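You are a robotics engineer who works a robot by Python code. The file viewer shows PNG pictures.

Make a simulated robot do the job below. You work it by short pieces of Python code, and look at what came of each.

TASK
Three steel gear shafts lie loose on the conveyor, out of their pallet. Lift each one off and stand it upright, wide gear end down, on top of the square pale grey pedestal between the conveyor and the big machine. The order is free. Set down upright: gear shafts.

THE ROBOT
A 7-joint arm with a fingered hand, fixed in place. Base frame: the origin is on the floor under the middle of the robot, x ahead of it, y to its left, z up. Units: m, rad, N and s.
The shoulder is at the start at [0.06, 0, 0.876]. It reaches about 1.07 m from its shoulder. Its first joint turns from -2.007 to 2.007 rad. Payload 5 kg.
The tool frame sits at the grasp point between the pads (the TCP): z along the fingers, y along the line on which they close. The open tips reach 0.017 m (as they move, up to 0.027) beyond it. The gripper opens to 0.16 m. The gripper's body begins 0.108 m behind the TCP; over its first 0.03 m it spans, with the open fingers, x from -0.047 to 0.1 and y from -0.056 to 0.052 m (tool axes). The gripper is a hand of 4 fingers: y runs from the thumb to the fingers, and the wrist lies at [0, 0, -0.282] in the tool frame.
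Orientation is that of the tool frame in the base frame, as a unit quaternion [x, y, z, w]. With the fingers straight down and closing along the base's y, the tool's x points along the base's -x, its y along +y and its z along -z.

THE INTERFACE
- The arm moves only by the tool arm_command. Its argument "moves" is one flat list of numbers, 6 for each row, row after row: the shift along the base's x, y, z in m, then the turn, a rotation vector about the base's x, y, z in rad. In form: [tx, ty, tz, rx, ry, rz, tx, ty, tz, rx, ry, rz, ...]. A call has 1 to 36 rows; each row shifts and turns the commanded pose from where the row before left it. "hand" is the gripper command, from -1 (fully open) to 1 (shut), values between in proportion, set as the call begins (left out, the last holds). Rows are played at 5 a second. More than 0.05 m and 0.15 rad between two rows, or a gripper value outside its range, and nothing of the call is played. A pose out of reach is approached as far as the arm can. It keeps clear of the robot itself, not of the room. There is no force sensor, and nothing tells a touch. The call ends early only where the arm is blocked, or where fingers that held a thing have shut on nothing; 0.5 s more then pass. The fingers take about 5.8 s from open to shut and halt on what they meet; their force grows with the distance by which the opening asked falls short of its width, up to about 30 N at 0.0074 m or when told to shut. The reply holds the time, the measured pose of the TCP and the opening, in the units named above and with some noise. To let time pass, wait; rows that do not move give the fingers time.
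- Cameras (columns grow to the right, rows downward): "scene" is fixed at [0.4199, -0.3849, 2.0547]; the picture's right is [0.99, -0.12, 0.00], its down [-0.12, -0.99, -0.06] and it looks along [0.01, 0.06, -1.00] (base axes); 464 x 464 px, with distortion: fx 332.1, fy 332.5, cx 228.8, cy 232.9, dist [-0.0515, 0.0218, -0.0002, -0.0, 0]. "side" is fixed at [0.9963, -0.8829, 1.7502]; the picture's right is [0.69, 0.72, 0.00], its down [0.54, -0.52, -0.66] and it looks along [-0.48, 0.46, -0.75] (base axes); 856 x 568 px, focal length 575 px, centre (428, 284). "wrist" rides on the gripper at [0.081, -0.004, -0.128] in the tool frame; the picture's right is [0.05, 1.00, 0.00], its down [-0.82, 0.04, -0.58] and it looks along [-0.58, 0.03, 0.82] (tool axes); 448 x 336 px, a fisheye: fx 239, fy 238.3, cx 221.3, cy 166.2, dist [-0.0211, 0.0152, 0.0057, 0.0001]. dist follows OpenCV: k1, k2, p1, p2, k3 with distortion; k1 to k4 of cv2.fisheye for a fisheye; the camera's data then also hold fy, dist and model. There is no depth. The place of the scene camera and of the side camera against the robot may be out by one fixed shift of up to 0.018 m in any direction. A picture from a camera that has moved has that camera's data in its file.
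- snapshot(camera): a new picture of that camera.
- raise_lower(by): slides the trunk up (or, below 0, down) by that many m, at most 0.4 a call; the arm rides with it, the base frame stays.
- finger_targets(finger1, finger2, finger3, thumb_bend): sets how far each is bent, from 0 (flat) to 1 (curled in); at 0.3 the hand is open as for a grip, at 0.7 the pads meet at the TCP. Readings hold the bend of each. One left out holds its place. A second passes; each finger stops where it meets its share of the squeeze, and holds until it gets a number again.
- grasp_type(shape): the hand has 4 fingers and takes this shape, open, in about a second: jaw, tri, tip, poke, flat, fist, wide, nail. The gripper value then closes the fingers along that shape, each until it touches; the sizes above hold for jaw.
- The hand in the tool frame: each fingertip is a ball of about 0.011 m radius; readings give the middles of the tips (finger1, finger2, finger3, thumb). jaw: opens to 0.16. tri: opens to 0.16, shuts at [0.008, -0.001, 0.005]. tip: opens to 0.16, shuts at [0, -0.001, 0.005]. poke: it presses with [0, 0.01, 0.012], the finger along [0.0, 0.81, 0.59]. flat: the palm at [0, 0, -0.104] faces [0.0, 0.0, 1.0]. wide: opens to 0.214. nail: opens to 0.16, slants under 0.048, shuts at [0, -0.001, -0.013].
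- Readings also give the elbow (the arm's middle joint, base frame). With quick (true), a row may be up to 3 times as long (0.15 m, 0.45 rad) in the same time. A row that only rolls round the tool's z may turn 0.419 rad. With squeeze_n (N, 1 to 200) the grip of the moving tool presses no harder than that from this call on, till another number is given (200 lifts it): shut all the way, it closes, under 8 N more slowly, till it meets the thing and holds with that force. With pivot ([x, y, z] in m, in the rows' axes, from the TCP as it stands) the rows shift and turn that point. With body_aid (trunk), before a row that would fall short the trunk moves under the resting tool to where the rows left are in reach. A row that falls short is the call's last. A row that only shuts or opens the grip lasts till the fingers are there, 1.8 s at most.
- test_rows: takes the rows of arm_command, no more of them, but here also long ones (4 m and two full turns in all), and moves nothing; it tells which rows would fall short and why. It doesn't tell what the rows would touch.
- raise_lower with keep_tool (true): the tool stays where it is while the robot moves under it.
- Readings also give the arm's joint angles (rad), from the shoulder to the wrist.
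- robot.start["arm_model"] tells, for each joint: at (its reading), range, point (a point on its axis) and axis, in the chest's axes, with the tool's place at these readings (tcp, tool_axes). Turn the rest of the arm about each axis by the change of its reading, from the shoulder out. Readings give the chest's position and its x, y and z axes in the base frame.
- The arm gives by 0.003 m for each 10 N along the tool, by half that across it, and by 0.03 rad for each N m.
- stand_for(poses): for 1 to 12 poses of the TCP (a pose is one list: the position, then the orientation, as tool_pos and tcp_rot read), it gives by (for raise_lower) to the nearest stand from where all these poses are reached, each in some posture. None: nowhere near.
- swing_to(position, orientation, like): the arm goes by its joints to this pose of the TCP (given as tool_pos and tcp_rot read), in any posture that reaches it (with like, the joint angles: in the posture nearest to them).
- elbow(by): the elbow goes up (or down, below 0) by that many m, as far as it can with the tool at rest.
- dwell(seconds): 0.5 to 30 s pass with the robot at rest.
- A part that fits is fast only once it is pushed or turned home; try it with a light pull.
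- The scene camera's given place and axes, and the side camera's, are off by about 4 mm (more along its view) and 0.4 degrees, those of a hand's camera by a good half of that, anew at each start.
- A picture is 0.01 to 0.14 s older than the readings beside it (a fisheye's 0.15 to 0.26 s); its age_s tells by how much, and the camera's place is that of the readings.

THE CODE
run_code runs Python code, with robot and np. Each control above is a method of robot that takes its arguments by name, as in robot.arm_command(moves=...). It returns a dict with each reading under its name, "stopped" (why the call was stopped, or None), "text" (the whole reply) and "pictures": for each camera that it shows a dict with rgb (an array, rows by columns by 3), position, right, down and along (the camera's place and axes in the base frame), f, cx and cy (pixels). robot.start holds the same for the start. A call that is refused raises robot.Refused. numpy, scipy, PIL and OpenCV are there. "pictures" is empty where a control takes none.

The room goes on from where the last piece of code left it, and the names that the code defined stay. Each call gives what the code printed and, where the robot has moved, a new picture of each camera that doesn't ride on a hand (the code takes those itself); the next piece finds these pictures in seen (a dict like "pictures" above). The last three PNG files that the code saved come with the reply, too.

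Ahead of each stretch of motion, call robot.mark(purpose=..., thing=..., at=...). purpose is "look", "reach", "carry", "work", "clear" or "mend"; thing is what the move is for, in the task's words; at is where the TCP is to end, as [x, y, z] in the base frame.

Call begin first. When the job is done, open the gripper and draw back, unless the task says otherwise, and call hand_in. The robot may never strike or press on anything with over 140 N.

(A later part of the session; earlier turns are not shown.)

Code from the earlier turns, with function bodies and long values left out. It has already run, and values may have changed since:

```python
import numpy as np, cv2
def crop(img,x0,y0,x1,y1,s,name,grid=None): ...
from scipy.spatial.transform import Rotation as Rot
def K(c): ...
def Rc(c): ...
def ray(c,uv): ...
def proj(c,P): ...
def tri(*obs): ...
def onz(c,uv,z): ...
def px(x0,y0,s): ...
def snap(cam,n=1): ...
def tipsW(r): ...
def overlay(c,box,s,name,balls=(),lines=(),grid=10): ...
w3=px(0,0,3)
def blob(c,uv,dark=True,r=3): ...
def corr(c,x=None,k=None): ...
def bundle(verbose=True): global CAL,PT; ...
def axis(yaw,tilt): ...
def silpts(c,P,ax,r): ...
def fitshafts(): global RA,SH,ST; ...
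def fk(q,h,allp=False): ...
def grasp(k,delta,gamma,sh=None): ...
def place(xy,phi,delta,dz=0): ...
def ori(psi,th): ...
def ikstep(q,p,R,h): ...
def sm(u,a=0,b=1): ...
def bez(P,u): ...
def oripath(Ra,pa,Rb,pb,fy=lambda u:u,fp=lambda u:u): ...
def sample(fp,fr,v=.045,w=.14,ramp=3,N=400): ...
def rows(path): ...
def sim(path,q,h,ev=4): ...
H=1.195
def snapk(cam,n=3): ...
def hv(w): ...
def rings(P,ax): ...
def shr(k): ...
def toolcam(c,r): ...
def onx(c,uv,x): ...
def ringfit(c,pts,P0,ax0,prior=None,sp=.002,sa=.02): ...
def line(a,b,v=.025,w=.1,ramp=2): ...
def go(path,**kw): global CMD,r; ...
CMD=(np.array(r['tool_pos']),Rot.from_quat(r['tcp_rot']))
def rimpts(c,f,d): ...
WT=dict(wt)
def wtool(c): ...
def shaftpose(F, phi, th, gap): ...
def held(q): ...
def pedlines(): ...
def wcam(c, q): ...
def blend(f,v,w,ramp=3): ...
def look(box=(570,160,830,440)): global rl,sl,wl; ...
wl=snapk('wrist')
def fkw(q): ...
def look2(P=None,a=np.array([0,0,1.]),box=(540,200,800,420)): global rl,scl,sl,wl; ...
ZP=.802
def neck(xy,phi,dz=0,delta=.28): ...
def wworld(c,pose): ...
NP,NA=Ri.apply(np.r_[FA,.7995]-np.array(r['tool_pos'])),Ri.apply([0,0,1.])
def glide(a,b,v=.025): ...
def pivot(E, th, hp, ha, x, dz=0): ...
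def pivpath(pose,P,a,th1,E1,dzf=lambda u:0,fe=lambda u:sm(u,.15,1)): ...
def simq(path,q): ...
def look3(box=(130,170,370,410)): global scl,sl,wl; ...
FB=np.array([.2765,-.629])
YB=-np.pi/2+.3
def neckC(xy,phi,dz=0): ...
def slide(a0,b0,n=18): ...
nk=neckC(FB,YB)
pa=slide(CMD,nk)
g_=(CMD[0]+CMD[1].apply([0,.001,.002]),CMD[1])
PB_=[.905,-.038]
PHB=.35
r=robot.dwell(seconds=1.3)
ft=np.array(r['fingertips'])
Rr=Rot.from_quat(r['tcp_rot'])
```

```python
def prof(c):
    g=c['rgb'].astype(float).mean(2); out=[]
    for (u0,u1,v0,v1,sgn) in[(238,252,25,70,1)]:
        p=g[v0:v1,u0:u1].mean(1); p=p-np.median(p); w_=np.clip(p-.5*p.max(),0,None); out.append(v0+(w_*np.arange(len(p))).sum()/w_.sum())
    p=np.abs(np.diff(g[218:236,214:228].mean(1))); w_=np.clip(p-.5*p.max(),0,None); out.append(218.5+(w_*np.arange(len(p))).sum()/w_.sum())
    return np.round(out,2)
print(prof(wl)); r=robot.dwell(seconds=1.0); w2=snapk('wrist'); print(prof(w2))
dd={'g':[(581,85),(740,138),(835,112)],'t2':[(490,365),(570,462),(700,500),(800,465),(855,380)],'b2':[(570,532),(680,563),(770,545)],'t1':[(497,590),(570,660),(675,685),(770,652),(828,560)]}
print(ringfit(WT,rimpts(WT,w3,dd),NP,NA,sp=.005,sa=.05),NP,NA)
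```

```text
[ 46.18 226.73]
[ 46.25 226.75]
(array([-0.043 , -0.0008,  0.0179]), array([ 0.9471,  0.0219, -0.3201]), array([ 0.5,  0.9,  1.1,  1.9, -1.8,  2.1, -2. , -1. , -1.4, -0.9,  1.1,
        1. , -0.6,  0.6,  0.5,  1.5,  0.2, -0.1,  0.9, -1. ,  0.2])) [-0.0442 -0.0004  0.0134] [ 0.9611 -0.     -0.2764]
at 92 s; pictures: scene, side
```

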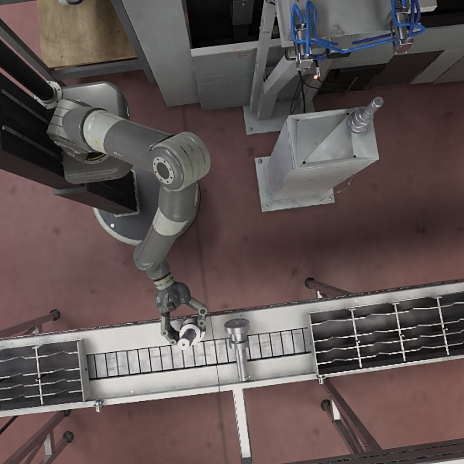

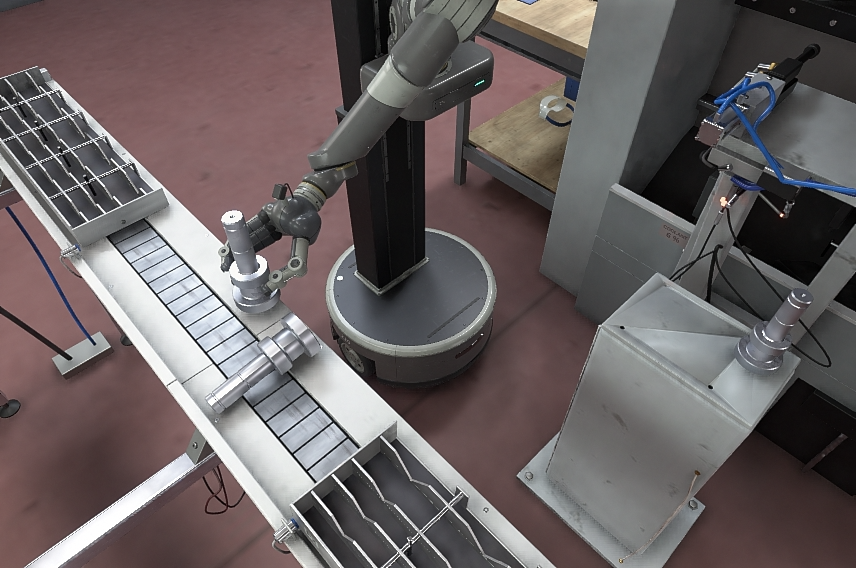

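```python
HP,HA=np.array([-.0437,-.0006,.0165]),np.array([.95,.016,-.312]); HA/=np.linalg.norm(HA)
def stand(xy,phi,gap):
    R=ori(phi,np.arcsin(-HA[2])); a=R.apply(HA); R=Rot.from_rotvec(np.cross(a,[0,0,1.]))*R
    return np.r_[xy,.8005+gap]-R.apply(HP),R
end=stand(PB_,PHB,.018); p0=CMD[0]
cr=sample(lambda u:bez([p0,p0+[.01,.13,.03],[.62,-.48,.99],end[0]+[-.09,-.09,.07],end[0]],u),oripath(CMD[1],(YB,.28),end[1],(PHB,.317),fy=lambda u:sm(u),fp=lambda u:sm(u,0,.2)),v=.034,w=.1,ramp=6)
print(len(cr)-1); Q=simq(cr,np.array(r['joint angles']))
for i in range(0,len(cr),4): print(cr[i][0],np.round(Q[i],2),fk(Q[i],H,True)[2][3])
print(np.abs(np.diff(Q,axis=0)).max(0)); t_=robot.test_rows(moves=rows(cr))['text']; print(t_)
if t_.startswith('every'):
    go(cr); print(r['chest axes'],r['elbow']); look3((600,220,840,440)); print(prof(wl))
```

```text
33
[ 0.2743 -0.6287  0.982 ] [ 0.49  1.03 -0.78  2.22  0.44 -1.31  2.61] [ 0.3525 -0.1858  1.3716]
[ 0.292  -0.5867  0.9903] [ 0.41  0.96 -0.78  2.33  0.46 -1.33  2.59] [ 0.3557 -0.1577  1.3924]
[ 0.3835 -0.514   0.9936] [ 0.27  0.89 -0.75  2.39  0.4  -1.4   2.56] [ 0.3604 -0.1126  1.4148]
[ 0.4935 -0.4422  0.9852] [ 0.19  0.89 -0.69  2.35  0.31 -1.48  2.54] [ 0.3702 -0.0844  1.4139]
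[ 0.5984 -0.3641  0.9705] [ 0.12  0.93 -0.63  2.23  0.18 -1.51  2.53] [ 0.3844 -0.0618  1.4005]
[ 0.6952 -0.2773  0.9507] [ 0.05  1.   -0.59  2.06  0.04 -1.49  2.53] [ 0.402  -0.0388  1.376 ]
[ 0.7832 -0.1828  0.9252] [-0.02  1.1  -0.55  1.83 -0.09 -1.44  2.55] [ 0.4208 -0.0136  1.3396]
[ 0.8608 -0.088   0.8922] [-0.09  1.24 -0.52  1.56 -0.17 -1.33  2.58] [0.4371 0.0131 1.2891]
[ 0.9001 -0.0415  0.8674] [-0.12  1.33 -0.51  1.39 -0.18 -1.24  2.58] [0.4435 0.0283 1.2529]
[0.0354 0.0365 0.015  0.0725 0.0345 0.0291 0.0096]
every row is in reach
fingertips at the last pose, as now bent (base frame): [[0.931, -0.07, 0.893], [0.921, -0.068, 0.864], [0.917, -0.085, 0.836], [0.895, -0.002, 0.864]]
None t 99.7 pos [0.9029, -0.0392, 0.8657] err [-0.0001 -0.0006  0.0005] rot err [-0.0038  0.0047 -0.0089] w 0.0547 [0.56, 0.59, 0.51, 0.57] [[0.0286, 0.0393, 0.0049], [0.0004, 0.0328, 0.0059], [-0.0299, 0.0475, 0.0054], [0.0004, -0.0377, 0.0037]] [-0.134, 1.33, -0.508, 1.4, -0.175, -1.225, 2.571]
[[1.0, 0.0, -0.0027], [0.0, 1.0, 0.0002], [0.0027, -0.0002, 1.0]] [0.4432, 0.0309, 1.2548]
held [ 0.9047 -0.0388  0.819 ] [0.0047 0.0038 1.    ] rim [ 0.9371 -0.0126  0.8188]
[ 48.25 229.3 ]
at 100 s; pictures: scene, side, a.png, b.png
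```

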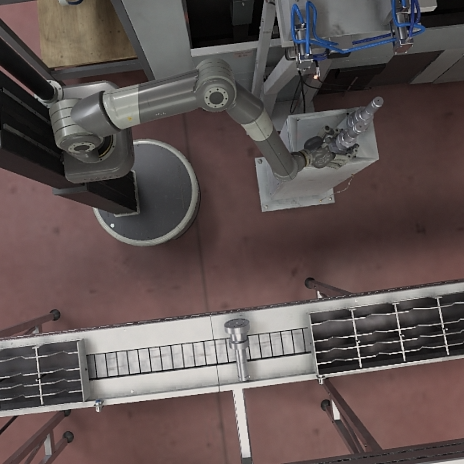

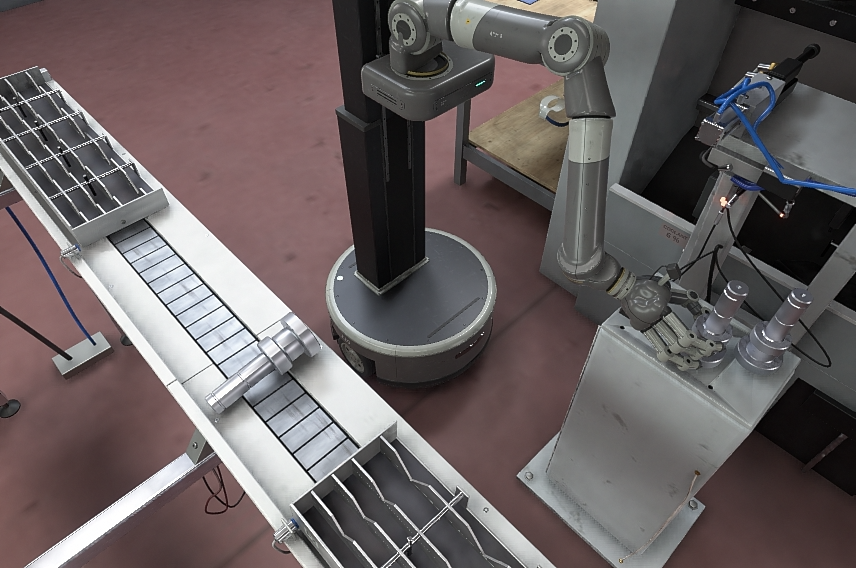

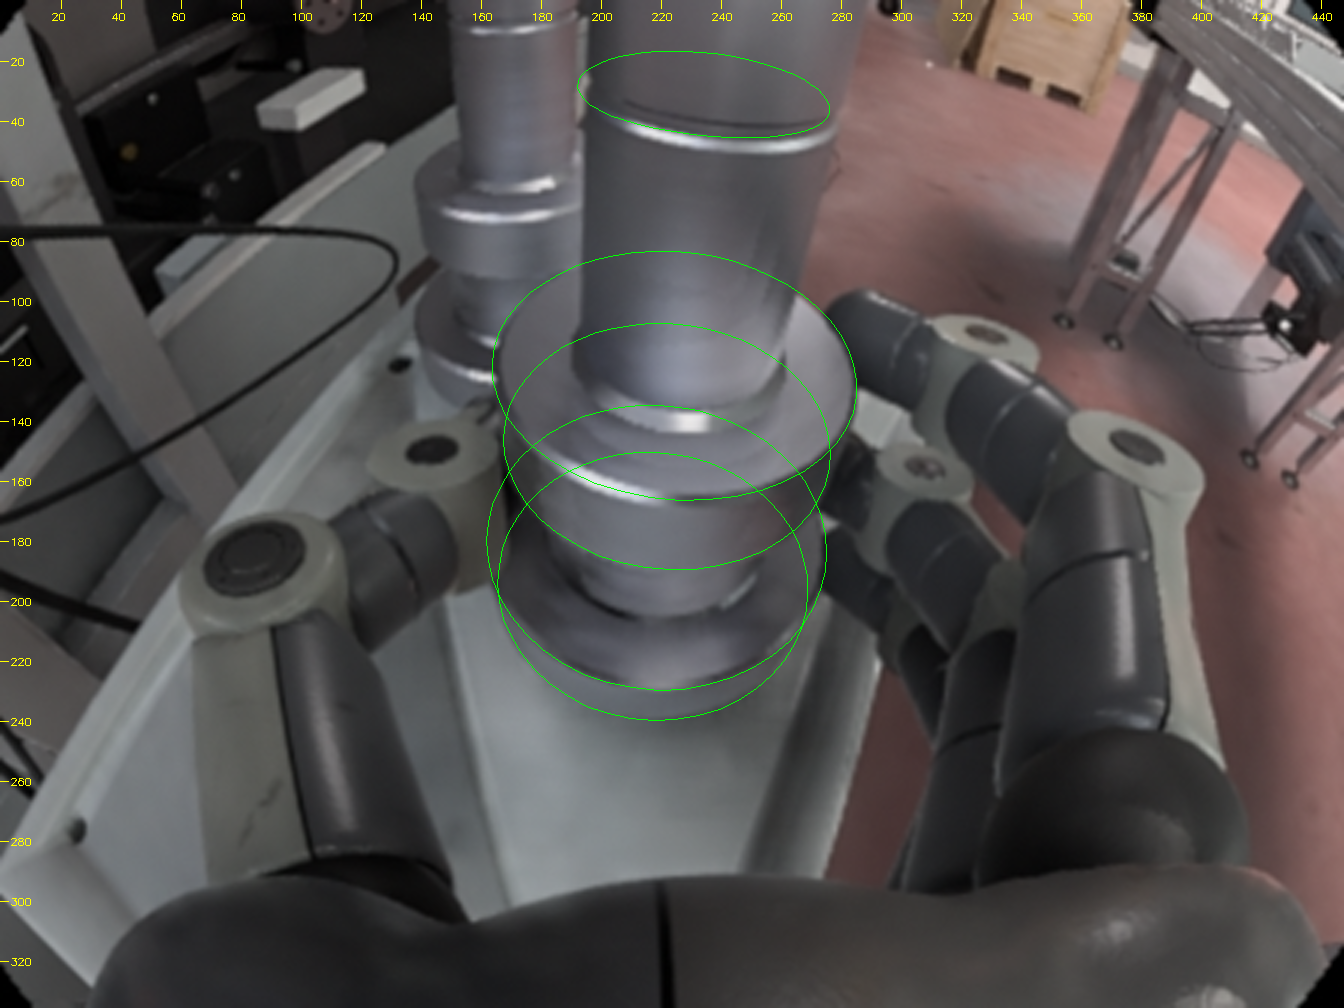

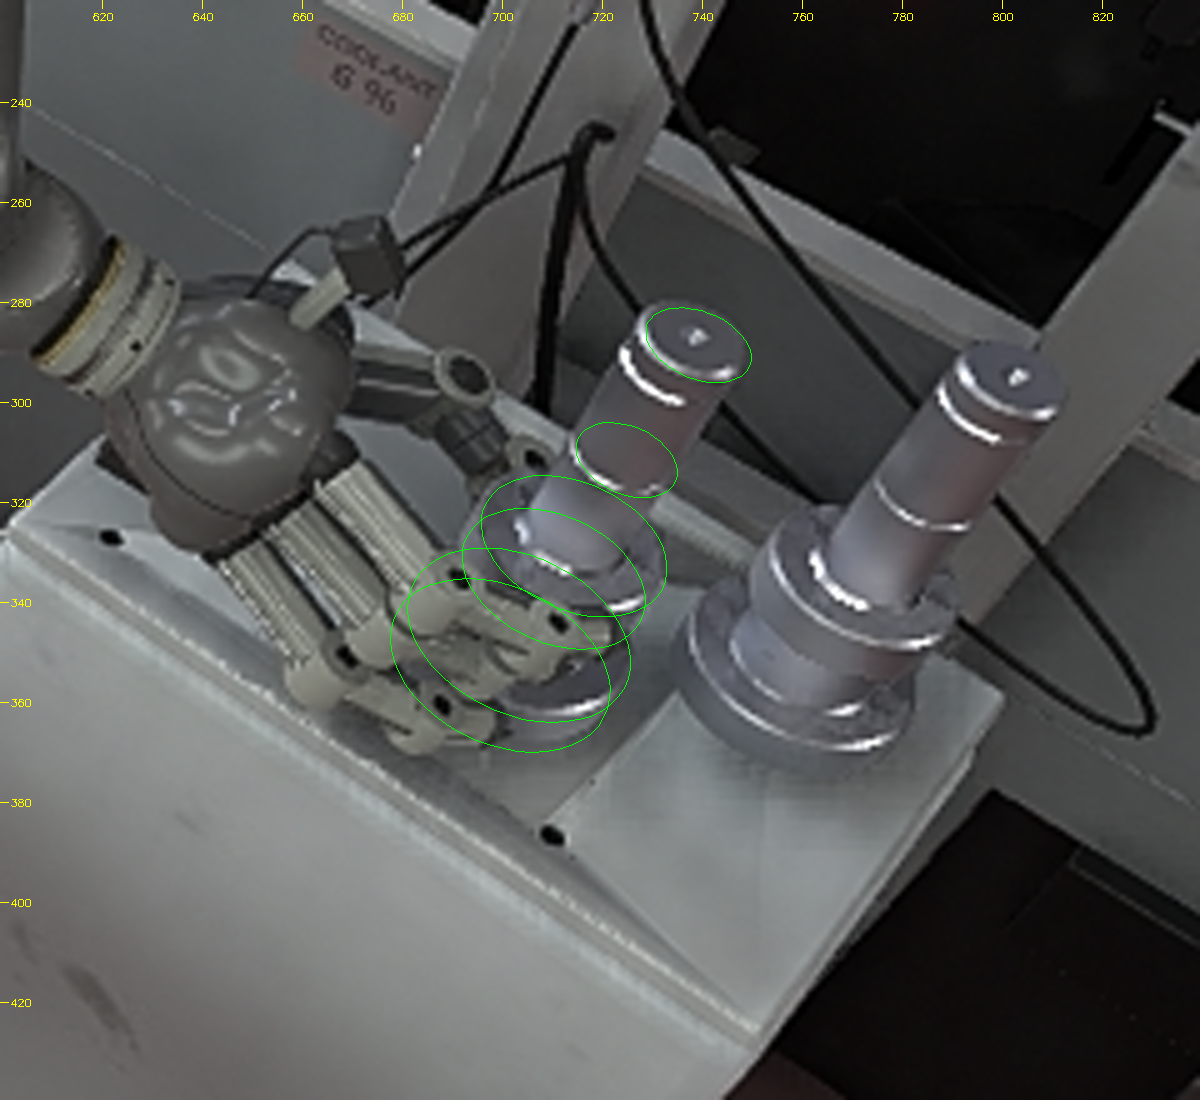

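```python
go(line(CMD,stand(PB_,PHB,-.0025),v=.006,ramp=1)); print(r['chest axes'])
if r['chest axes'][2][0]<.0022:
    zt=CMD[1].apply([0,0,1]); pb=(CMD[0]-.07*zt+[0,0,.004],CMD[1])
    robot.mark(purpose='clear',thing='middle gear shaft',at=pb[0].tolist())
    go([CMD]*2,hand=hv(.092))
    if r['grip_width']>.086: go(line(CMD,pb,v=.03,ramp=2))
look2(np.r_[PB_,.80],box=(596,200,856,440))
```

```text
None t 100.9 pos [0.9039, -0.0383, 0.8467] err [0.0009 0.0003 0.002 ] rot err [-0.0029  0.002  -0.006 ] w 0.0547 [0.56, 0.59, 0.51, 0.57] [[0.0286, 0.0393, 0.0049], [0.0004, 0.0328, 0.0059], [-0.0299, 0.0475, 0.0054], [0.0004, -0.0377, 0.0037]] [-0.119, 1.368, -0.492, 1.361, -0.162, -1.223, 2.552]
[[1.0, 0.0, -0.0027], [0.0, 1.0, 0.0], [0.0027, 0.0, 1.0]]
at 101 s; pictures: scene, side, a.png, b.png
```

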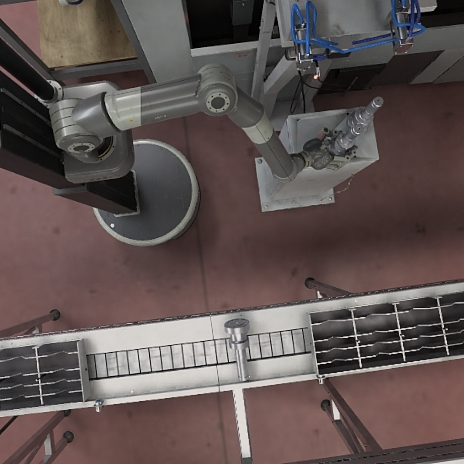

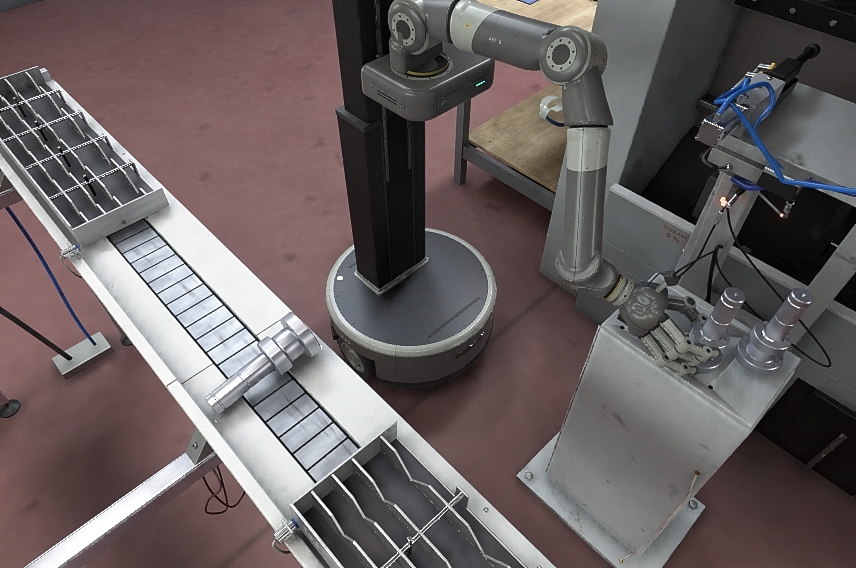

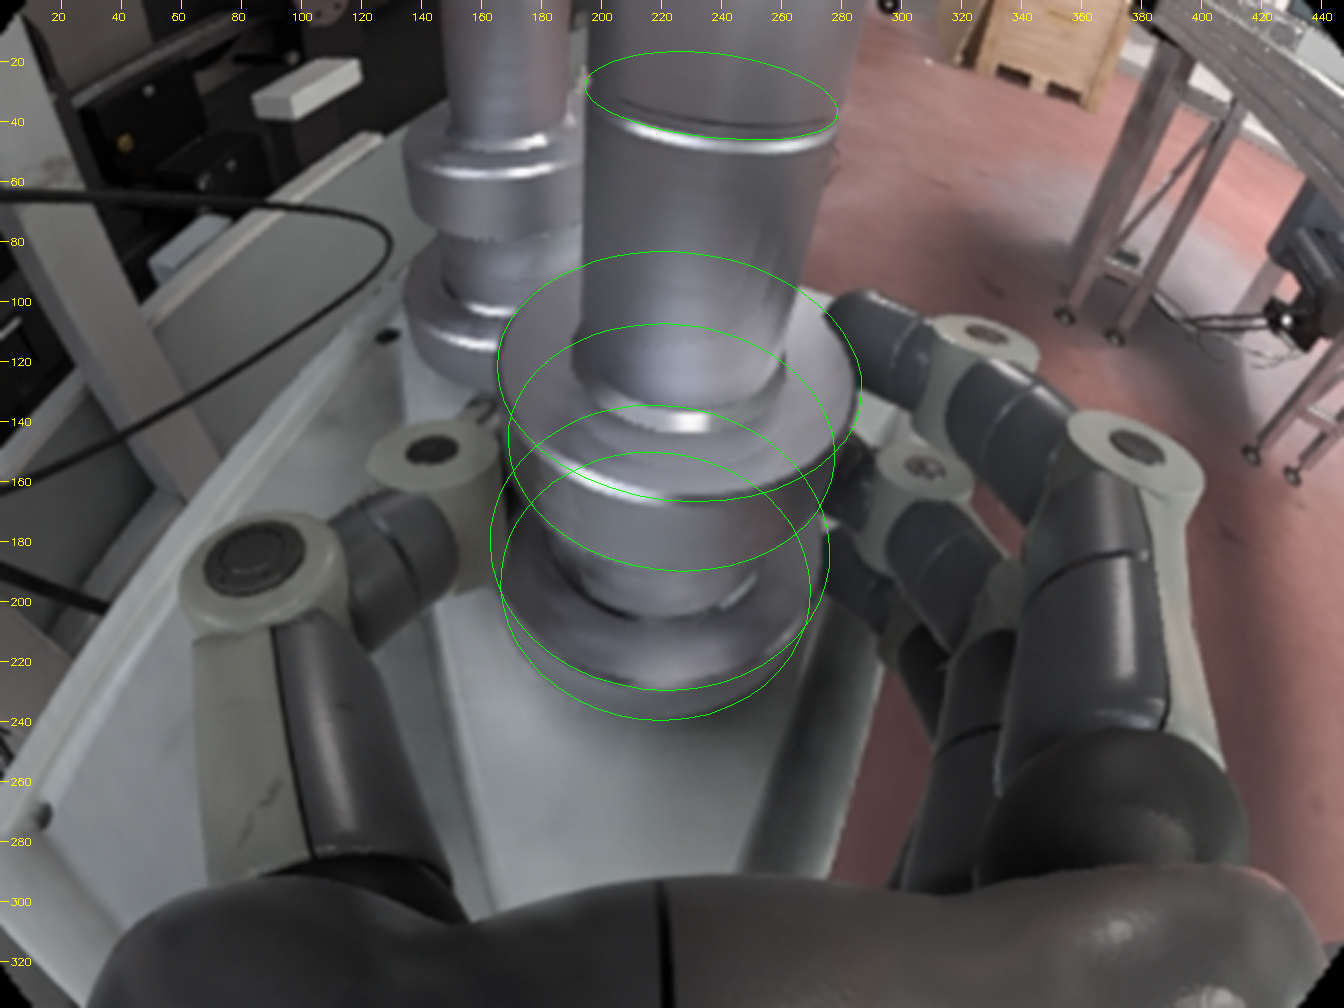

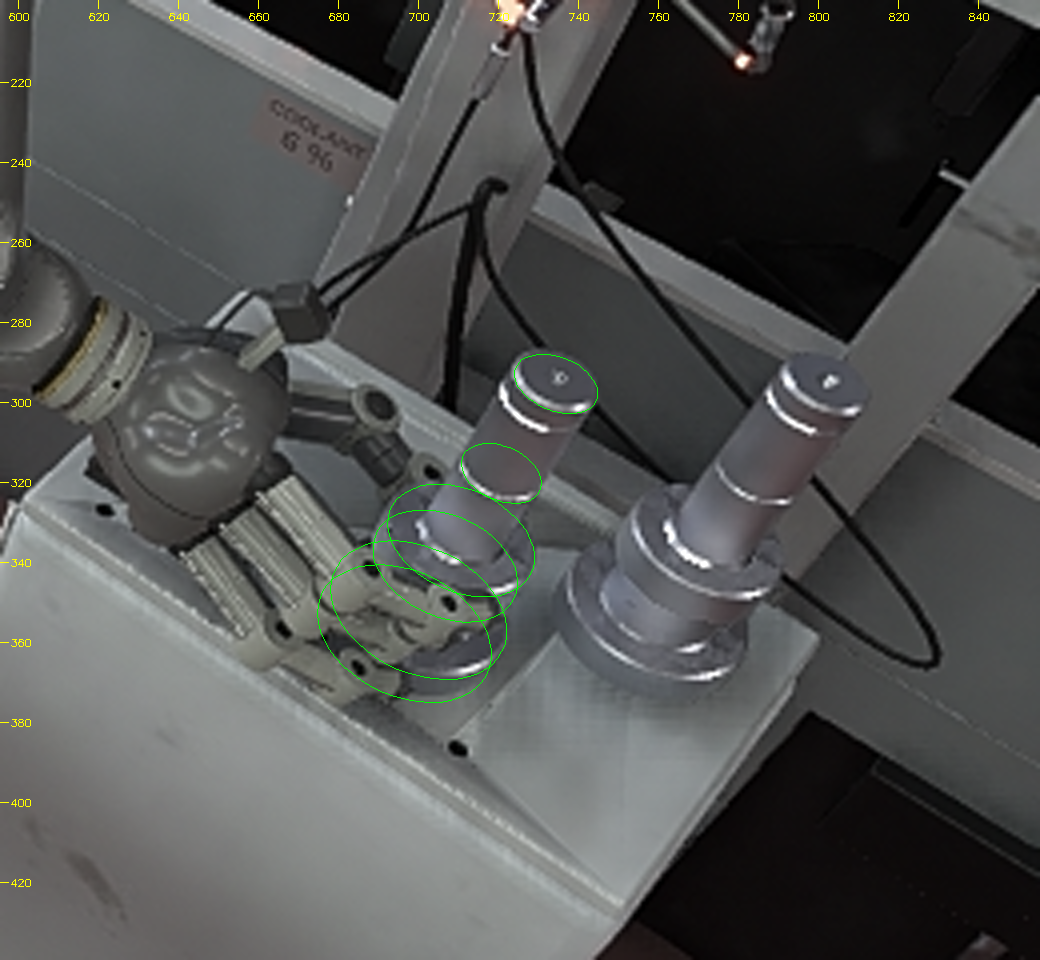

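```python
go([CMD,(CMD[0]-[0,0,.003],CMD[1])]); print(r['chest axes'])
if r['chest axes'][2][0]<.0024:
    zt=CMD[1].apply([0,0,1]); pb=(CMD[0]-.07*zt+[0,0,.006],CMD[1])
    robot.mark(purpose='clear',thing='middle gear shaft',at=pb[0].tolist())
    go([CMD]*2,hand=hv(.092))
    if r['grip_width']>.086: go(line(CMD,pb,v=.03,ramp=2))
look2(np.r_[PB_,.80],box=(596,200,856,440))
```

```text
None t 101.6 pos [0.9038, -0.0381, 0.8462] err [0.0008 0.0005 0.0045] rot err [-0.0057  0.0004  0.0018] w 0.0547 [0.56, 0.59, 0.51, 0.57] [[0.0286, 0.0393, 0.0049], [0.0004, 0.0328, 0.0059], [-0.0299, 0.0475, 0.0054], [0.0004, -0.0377, 0.0037]] [-0.115, 1.372, -0.49, 1.354, -0.169, -1.227, 2.552]
[[1.0, -0.0001, -0.0022], [0.0001, 1.0, 0.0], [0.0022, 0.0, 1.0]]
None t 103.9 pos [0.9028, -0.0379, 0.8427] err [-0.0002  0.0007  0.001 ] rot err [0.0044 0.0005 0.0015] w 0.0938 [0.47, 0.47, 0.47, 0.46] [[0.03, 0.0559, 0.0053], [-0.0005, 0.0568, 0.0056], [-0.0304, 0.0568, 0.0056], [-0.0003, -0.0594, 0.0038]] [-0.119, 1.391, -0.501, 1.337, -0.162, -1.232, 2.574]
None t 105.3 pos [0.8405, -0.0603, 0.8692] err [ 0.0001  0.0007 -0.0003] rot err [ 0.0042 -0.0007 -0.001 ] w 0.0938 [0.47, 0.47, 0.47, 0.46] [[0.03, 0.0559, 0.0053], [-0.0005, 0.0568, 0.0056], [-0.0304, 0.0568, 0.0056], [-0.0003, -0.0594, 0.0038]] [-0.105, 1.26, -0.49, 1.604, -0.136, -1.398, 2.545]
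at 105 s; pictures: scene, side, a.png, b.png
```

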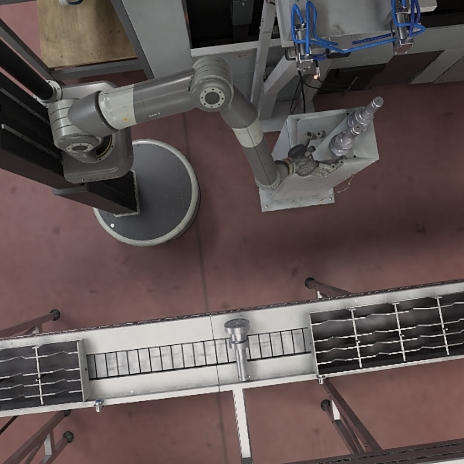

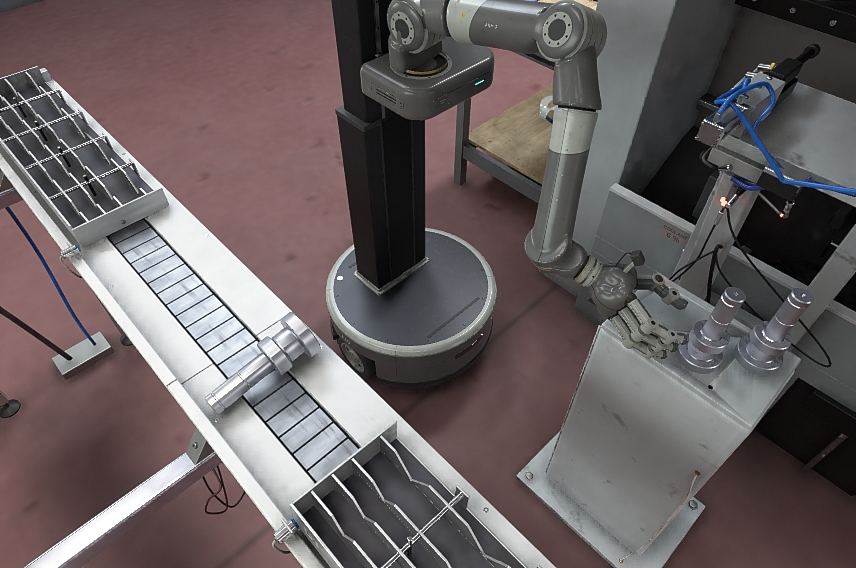

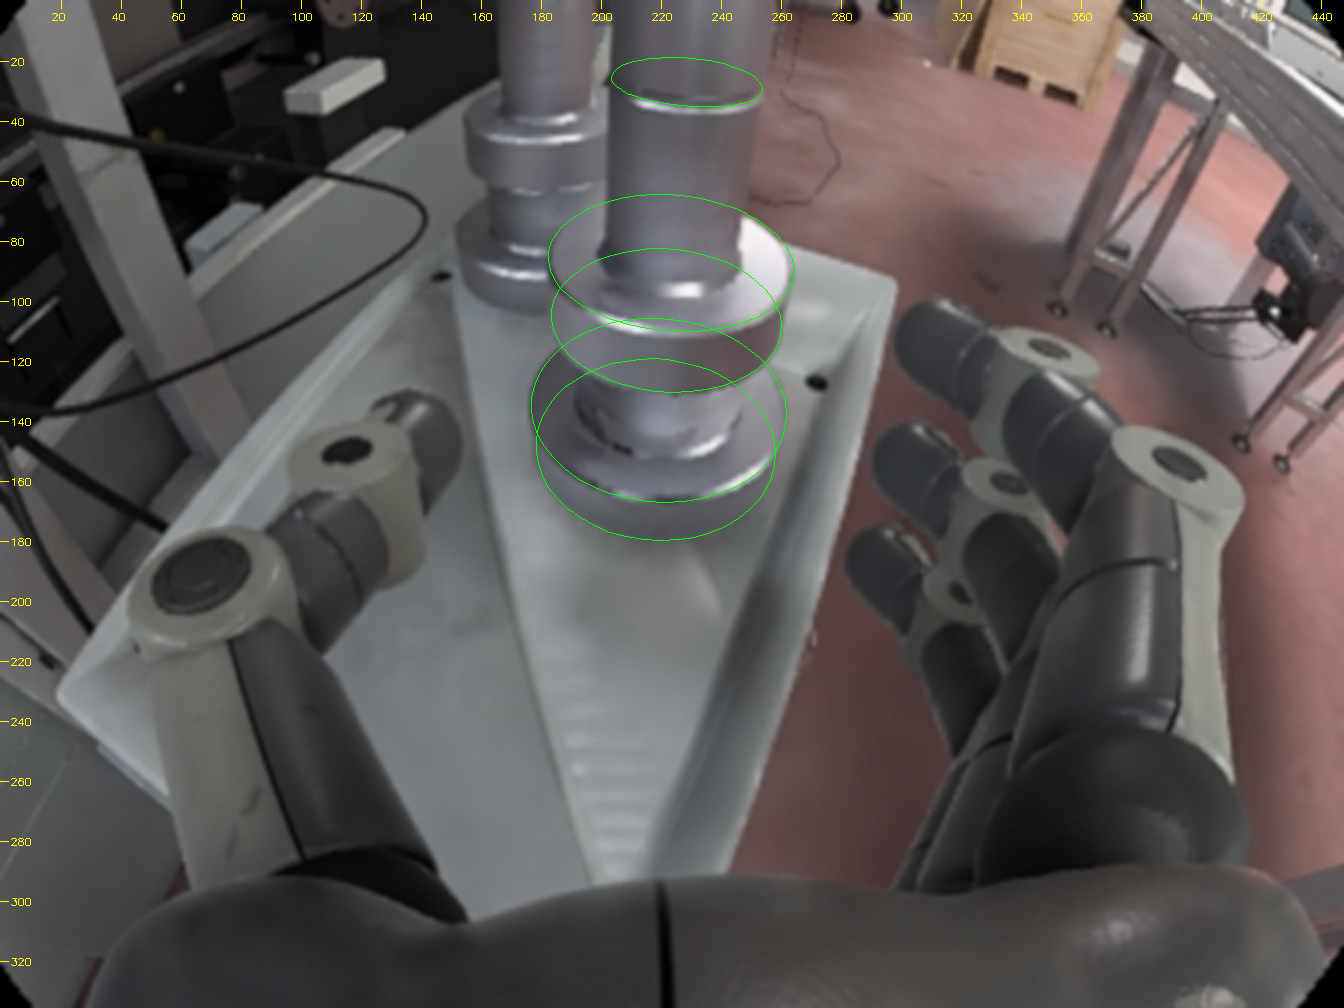

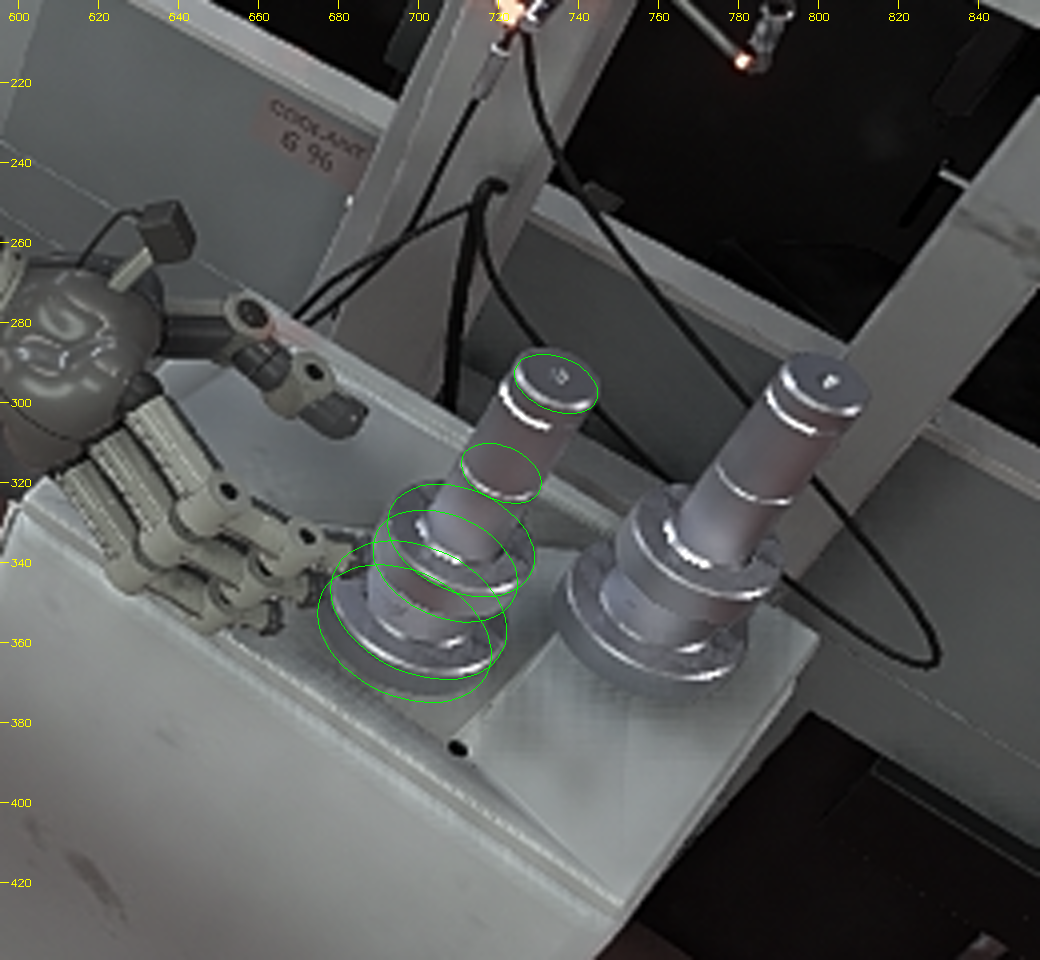

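```python
SH['C'][:3]=[.4235,-.6212,.9621]; SG=.125; DZ=.0015
for d,g in[(-.22,.3),(-.25,.3),(-.25,.35),(-.28,.25),(-.28,.3),(-.22,.4),(-.3,.25)]:
    p,R=grasp('C',d,g); print(d,g,round(np.linalg.norm(p+R.apply([0,0,-.282])-[.06,0,H]),4),np.round(p+R.apply([[.03,.039,.006],[0,.039,.006],[-.03,.039,.006]]),3)[:,1:].tolist())
pg,Rg=grasp('C',-.26,.32); ph=pg-.07*Rg.apply([0,0,1]); p0=CMD[0]; qn=np.array(r['joint angles'])
f=pivpath((pg,Rg),SH['C'][:3],axis(*SH['C'][3:5]),np.pi/2,-.667,fe=lambda u:sm(u,.05,.45))
pv=[f(t) for t in np.linspace(0,1,25)]; YC=-np.pi/2+.5; nk=neckC([.4235,-.629],YC); PC_=[.80,.025]; PHC=.2; end=neck(PC_,PHC,.018)
cr=sample(lambda u:bez([nk[0]+[0,0,.02],nk[0]+[.04,.1,.04],[.68,-.35,.97],end[0]+[-.04,-.1,.07],end[0]],u),oripath(nk[1],(YC,.28),end[1],(PHC,.28),fy=lambda u:sm(u)),v=.04,w=.12,ramp=5)
RT={}
for key in[(0,.95,0,.8),(0,.8,.1,.95),(0,.7,.2,.95),(0,.6,.3,1),(0,.5,.3,1)]:
    a1,b1,a2,b2=key
    rt=sample(lambda u:bez([p0,p0-.15*zt+[0,-.05,.05],[.5,-.48,1.08],ph+[-.02,.04,.11],ph],u),oripath(CMD[1],(PHB,.317),Rg,(-np.pi/2,np.pi/2-.12),fy=lambda u:sm(u,a1,b1),fp=lambda u:sm(u,a2,b2)),v=.047,w=.145,ramp=3); RT[key]=rt
    Q=simq(rt+[(pg,Rg)],qn); Q2=simq(pv+line(pv[-1],nk),Q[-1]); Q3=simq(cr,Q2[-1])
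    print(key,len(rt),np.round(Q[-1],2),np.round(Q2[-1],2),np.round(Q3[-1],2),np.abs(np.diff(Q,axis=0)).max(),np.abs(np.diff(Q2,axis=0)).max(),max(Q[:,6].max(),Q2[:,6].max()),robot.test_rows(moves=rows(rt+[(pg,Rg)]))['text'][:60])
```

```text
-0.22 0.3 0.7736 [[-0.773, 0.93], [-0.743, 0.928], [-0.713, 0.926]]
-0.25 0.3 0.766 [[-0.773, 0.931], [-0.743, 0.928], [-0.714, 0.925]]
-0.25 0.35 0.7605 [[-0.773, 0.929], [-0.743, 0.926], [-0.713, 0.924]]
-0.28 0.25 0.764 [[-0.773, 0.934], [-0.744, 0.93], [-0.714, 0.926]]
-0.28 0.3 0.7584 [[-0.773, 0.932], [-0.744, 0.928], [-0.714, 0.924]]
-0.22 0.4 0.7629 [[-0.773, 0.926], [-0.743, 0.925], [-0.713, 0.923]]
-0.3 0.25 0.759 [[-0.773, 0.934], [-0.744, 0.93], [-0.714, 0.926]]
(0, 0.95, 0, 0.8) 24 [ 0.93  1.33 -0.9   0.69 -1.52 -1.45  5.23] [-0.04  1.84 -1.34  2.03  0.36 -1.13  3.55] [-0.93  1.86 -1.17  1.84  0.61 -1.39  3.34] 0.23403759948878688 0.19178498904148644 5.2269334794238205 every row is in reach
fingertips at the last pose, as now be
(0, 0.8, 0.1, 0.95) 24 [ 0.98  1.28 -0.69  0.69 -1.77 -1.37  5.23] [ 0.02  1.64 -1.23  2.03  0.38 -1.14  3.31] [-0.82  1.65 -1.01  1.84  0.53 -1.44  3.11] 0.5658103877038259 0.3153648258181425 5.233158208593603 every row is in reach
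fingertips at the last pose, as now be
(0, 0.7, 0.2, 0.95) 24 [ 1.2   1.2  -0.    0.68 -0.05  1.22  1.56] [ 0.74  0.91 -0.32  2.03  0.39 -1.22  2.16] [ 0.09  1.13  0.03  1.84  0.08 -1.32  1.97] 0.2700765095986635 0.17873400673154682 2.5555551829789214 every row is in reach
fingertips at the last pose, as now be
(0, 0.6, 0.3, 1) 25 [ 0.98  1.28 -0.69  0.68  0.6   1.37  1.31] [-0.    1.7  -1.26  2.03  2.89  1.14 -0.38] [-0.89  1.79 -1.12  1.84  2.92  1.41 -0.69] 0.28895818421529373 0.6204027239979601 2.5516794582251743 every row is in reach
fingertips at the last pose, as now be
(0, 0.5, 0.3, 1) 26 [ 1.38  1.25  0.55  0.69  3.17 -1.22 -0.71] [ 0.18  1.31 -0.98  2.03  2.89  1.18 -0.91] [-0.6   1.39 -0.75  1.84  2.7   1.46 -1.22] 0.566771480733217 0.1912177268422719 2.548090217058901 every row is in reach
fingertips at the last pose, as now be
at 105 s; pictures: scene, side
```

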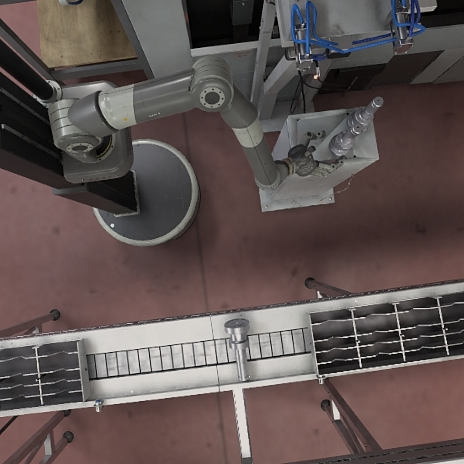

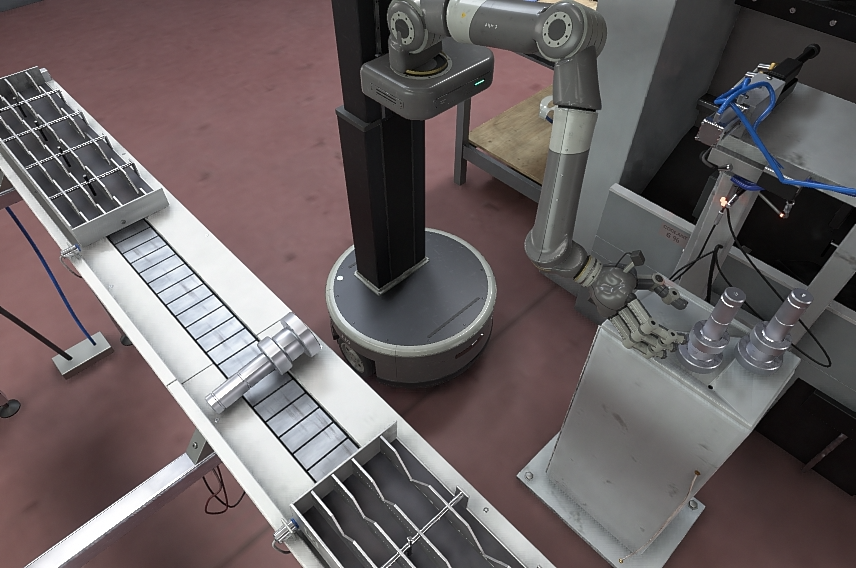

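```python
pg,Rg=grasp('C',-.27,.25); ph=pg-.07*Rg.apply([0,0,1])
f=pivpath((pg,Rg),SH['C'][:3],axis(*SH['C'][3:5]),np.pi/2,-.667,fe=lambda u:sm(u,.05,.45)); pv=[f(t) for t in np.linspace(0,1,25)]
best=None
for key in[(0,.7,.2,.95),(0,.67,.2,.95),(0,.67,.23,.95),(0,.65,.25,.97),(0,.72,.18,.95)]:
    a1,b1,a2,b2=key
    rt=sample(lambda u:bez([p0,p0-.15*zt+[0,-.05,.05],[.5,-.48,1.08],ph+[-.02,.04,.11],ph],u),oripath(CMD[1],(PHB,.317),Rg,(-np.pi/2,np.pi/2-.12),fy=lambda u:sm(u,a1,b1),fp=lambda u:sm(u,a2,b2)),v=.047,w=.145,ramp=3)
    Q=simq(rt+[(pg,Rg)],qn); Q2=simq(pv+line(pv[-1],nk),Q[-1]); sc_=np.abs(np.diff(Q,axis=0)).max()+np.abs(np.diff(Q2,axis=0)).max()+.2*max(Q[:,6].max(),Q2[:,6].max())
    print(key,np.round(Q[-1],2),np.round(Q2[-1],2),round(sc_,3))
    if best is None or sc_<best[0]: best=(sc_,rt)
rt=best[1]; t_=robot.test_rows(moves=rows(rt+[(pg,Rg)]+pv[3::3]+[nk]))['text']; print(t_)
if t_.startswith('every'):
    robot.mark(purpose='reach',thing='right gear shaft',at=pg.tolist())
    go(rt,hand=hv(.06)); look2(SH['C'][:3],axis(*SH['C'][3:5]),box=(130,210,370,450))
```

```text
(0, 0.7, 0.2, 0.95) [ 1.12  1.23 -0.18  0.62  0.02  1.29  1.54] [ 0.57  0.98 -0.52  2.03  0.4  -1.21  2.34] 0.983
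(0, 0.67, 0.2, 0.95) [ 1.07  1.25 -0.35  0.62  0.18  1.32  1.48] [ 0.76  0.91 -0.31  2.03  0.39 -1.23  2.15] 0.976
(0, 0.67, 0.23, 0.95) [ 1.05  1.25 -0.4   0.62  0.24  1.33  1.46] [ 0.82  0.89 -0.23  2.03  0.39 -1.23  2.09] 0.983
(0, 0.65, 0.25, 0.97) [ 1.01  1.27 -0.55  0.62  0.38  1.36  1.41] [ 0.99  0.87 -0.05  2.03  0.38 -1.24  1.94] 0.988
(0, 0.72, 0.18, 0.95) [ 1.17  1.23 -0.03  0.62 -0.13  1.27  1.59] [ 0.4   1.08 -0.72  2.03  0.4  -1.2   2.53] 0.978
every row is in reach
fingertips at the last pose, as now bent (base frame): [[0.38, -0.666, 0.99], [0.375, -0.659, 0.961], [0.371, -0.652, 0.933], [0.476, -0.602, 0.962]]
None t 110.5 pos [0.4055, -0.7354, 1.0143] err [0.0009 0.     0.0016] rot err [ 0.0021  0.0001 -0.0042] w 0.0603 [0.55, 0.55, 0.55, 0.55] [[0.0298, 0.0403, 0.0065], [0.0, 0.0411, 0.0053], [-0.03, 0.041, 0.0063], [-0.0002, -0.0434, 0.0037]] [1.018, 1.127, -0.506, 0.721, 0.279, 1.415, 1.386]
at 111 s; pictures: scene, side, a.png, b.png
```

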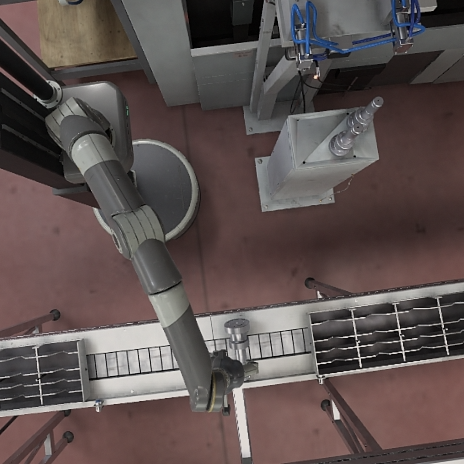

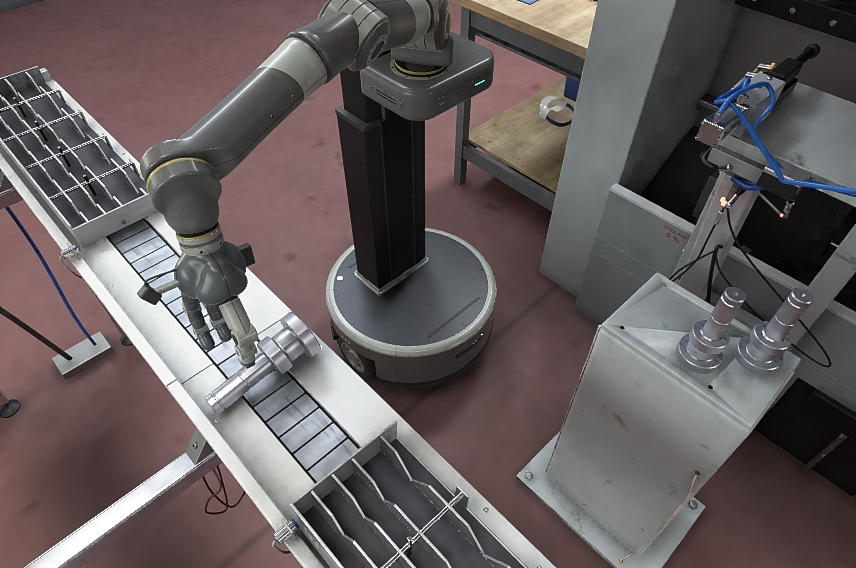

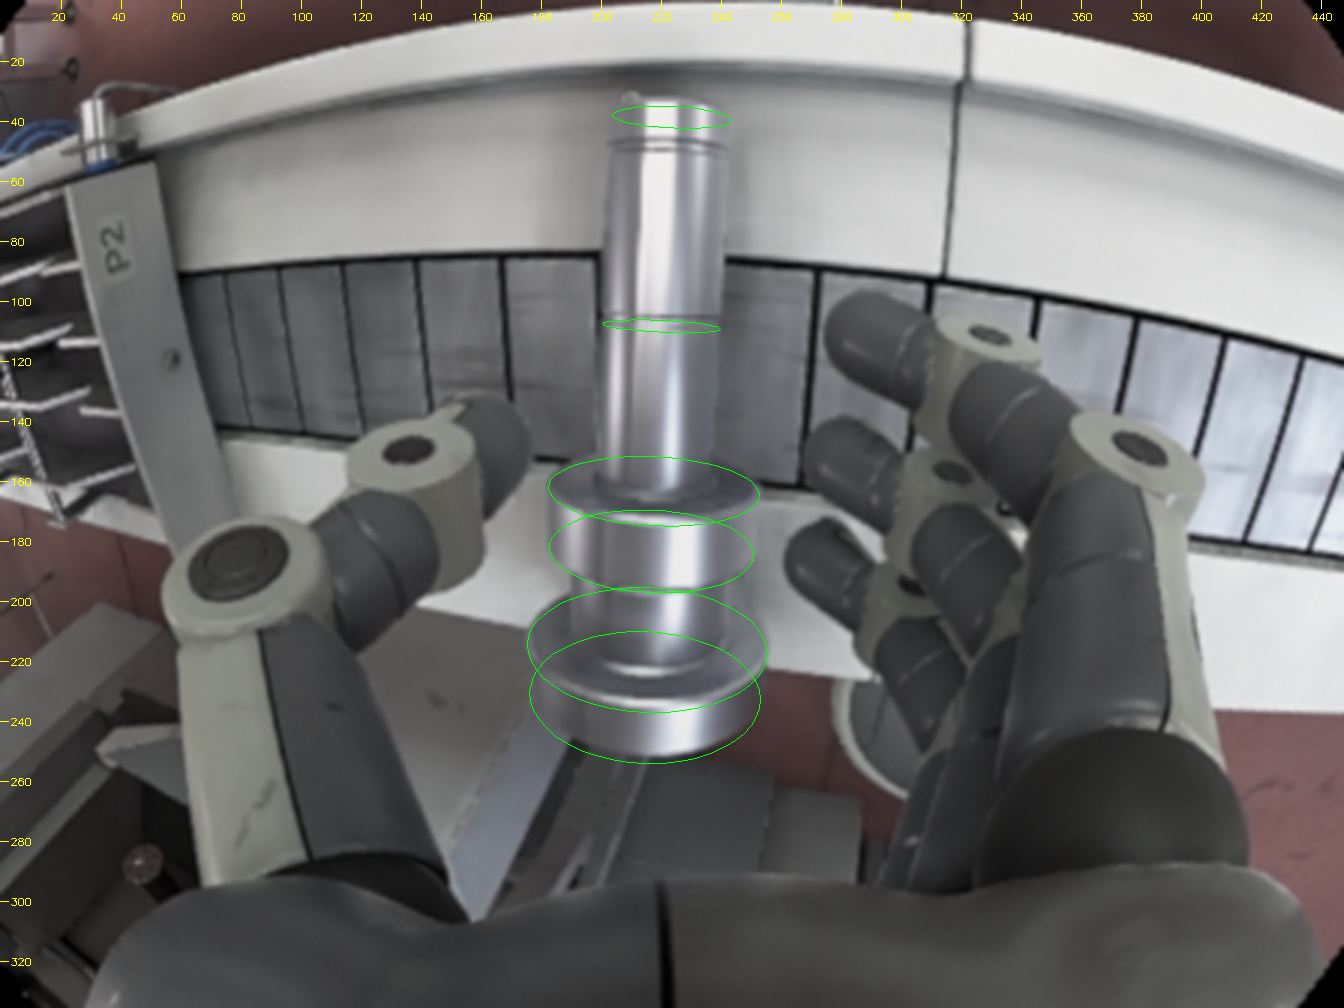

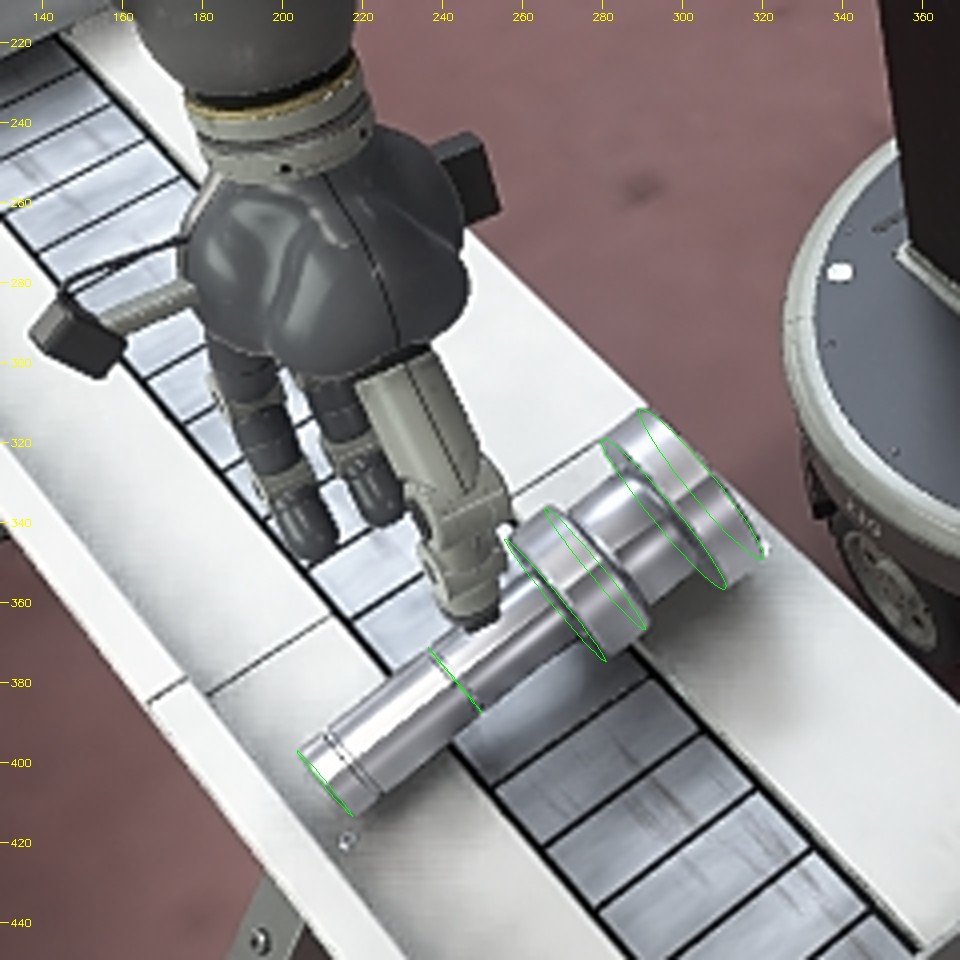

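```python
SH['C']=np.array([.4237,-.622,.962,-.004,.144]); SG=.1265
pg,Rg=grasp('C',-.27,.25); pg=pg-[.0005,0,.0005]
go(line(CMD,(pg,Rg),v=.022))
if r['stopped'] is None and np.linalg.norm(np.array(r['tool_pos'])-pg)<.004: go([CMD]*2,hand=1)
print(r['chest axes']); look2(SH['C'][:3],axis(*SH['C'][3:5]),box=(130,210,370,450))
```

```text
None t 112.2 pos [0.4226, -0.7479, 0.9451] err [ 0.0012 -0.0009  0.0006] rot err [0.0047 0.0051 0.006 ] w 0.0603 [0.55, 0.55, 0.55, 0.55] [[0.0298, 0.0403, 0.0065], [0.0, 0.0411, 0.0053], [-0.03, 0.041, 0.0063], [-0.0002, -0.0434, 0.0037]] [1.044, 1.286, -0.49, 0.571, 0.305, 1.379, 1.429]
None t 115.0 pos [0.4223, -0.7483, 0.9452] err [ 0.0009 -0.0013  0.0007] rot err [0.0025 0.0048 0.0001] w 0.0301 [0.64, 0.64, 0.65, 0.61] [[0.03, 0.0235, 0.0056], [-0.0003, 0.0238, 0.0058], [-0.0303, 0.0199, 0.0061], [-0.0003, -0.0305, 0.0025]] [1.042, 1.283, -0.49, 0.578, 0.305, 1.375, 1.431]
[[1.0, 0.0, -0.0002], [0.0, 1.0, 0.0006], [0.0002, -0.0006, 1.0]]
at 115 s; pictures: scene, side, a.png, b.png
```

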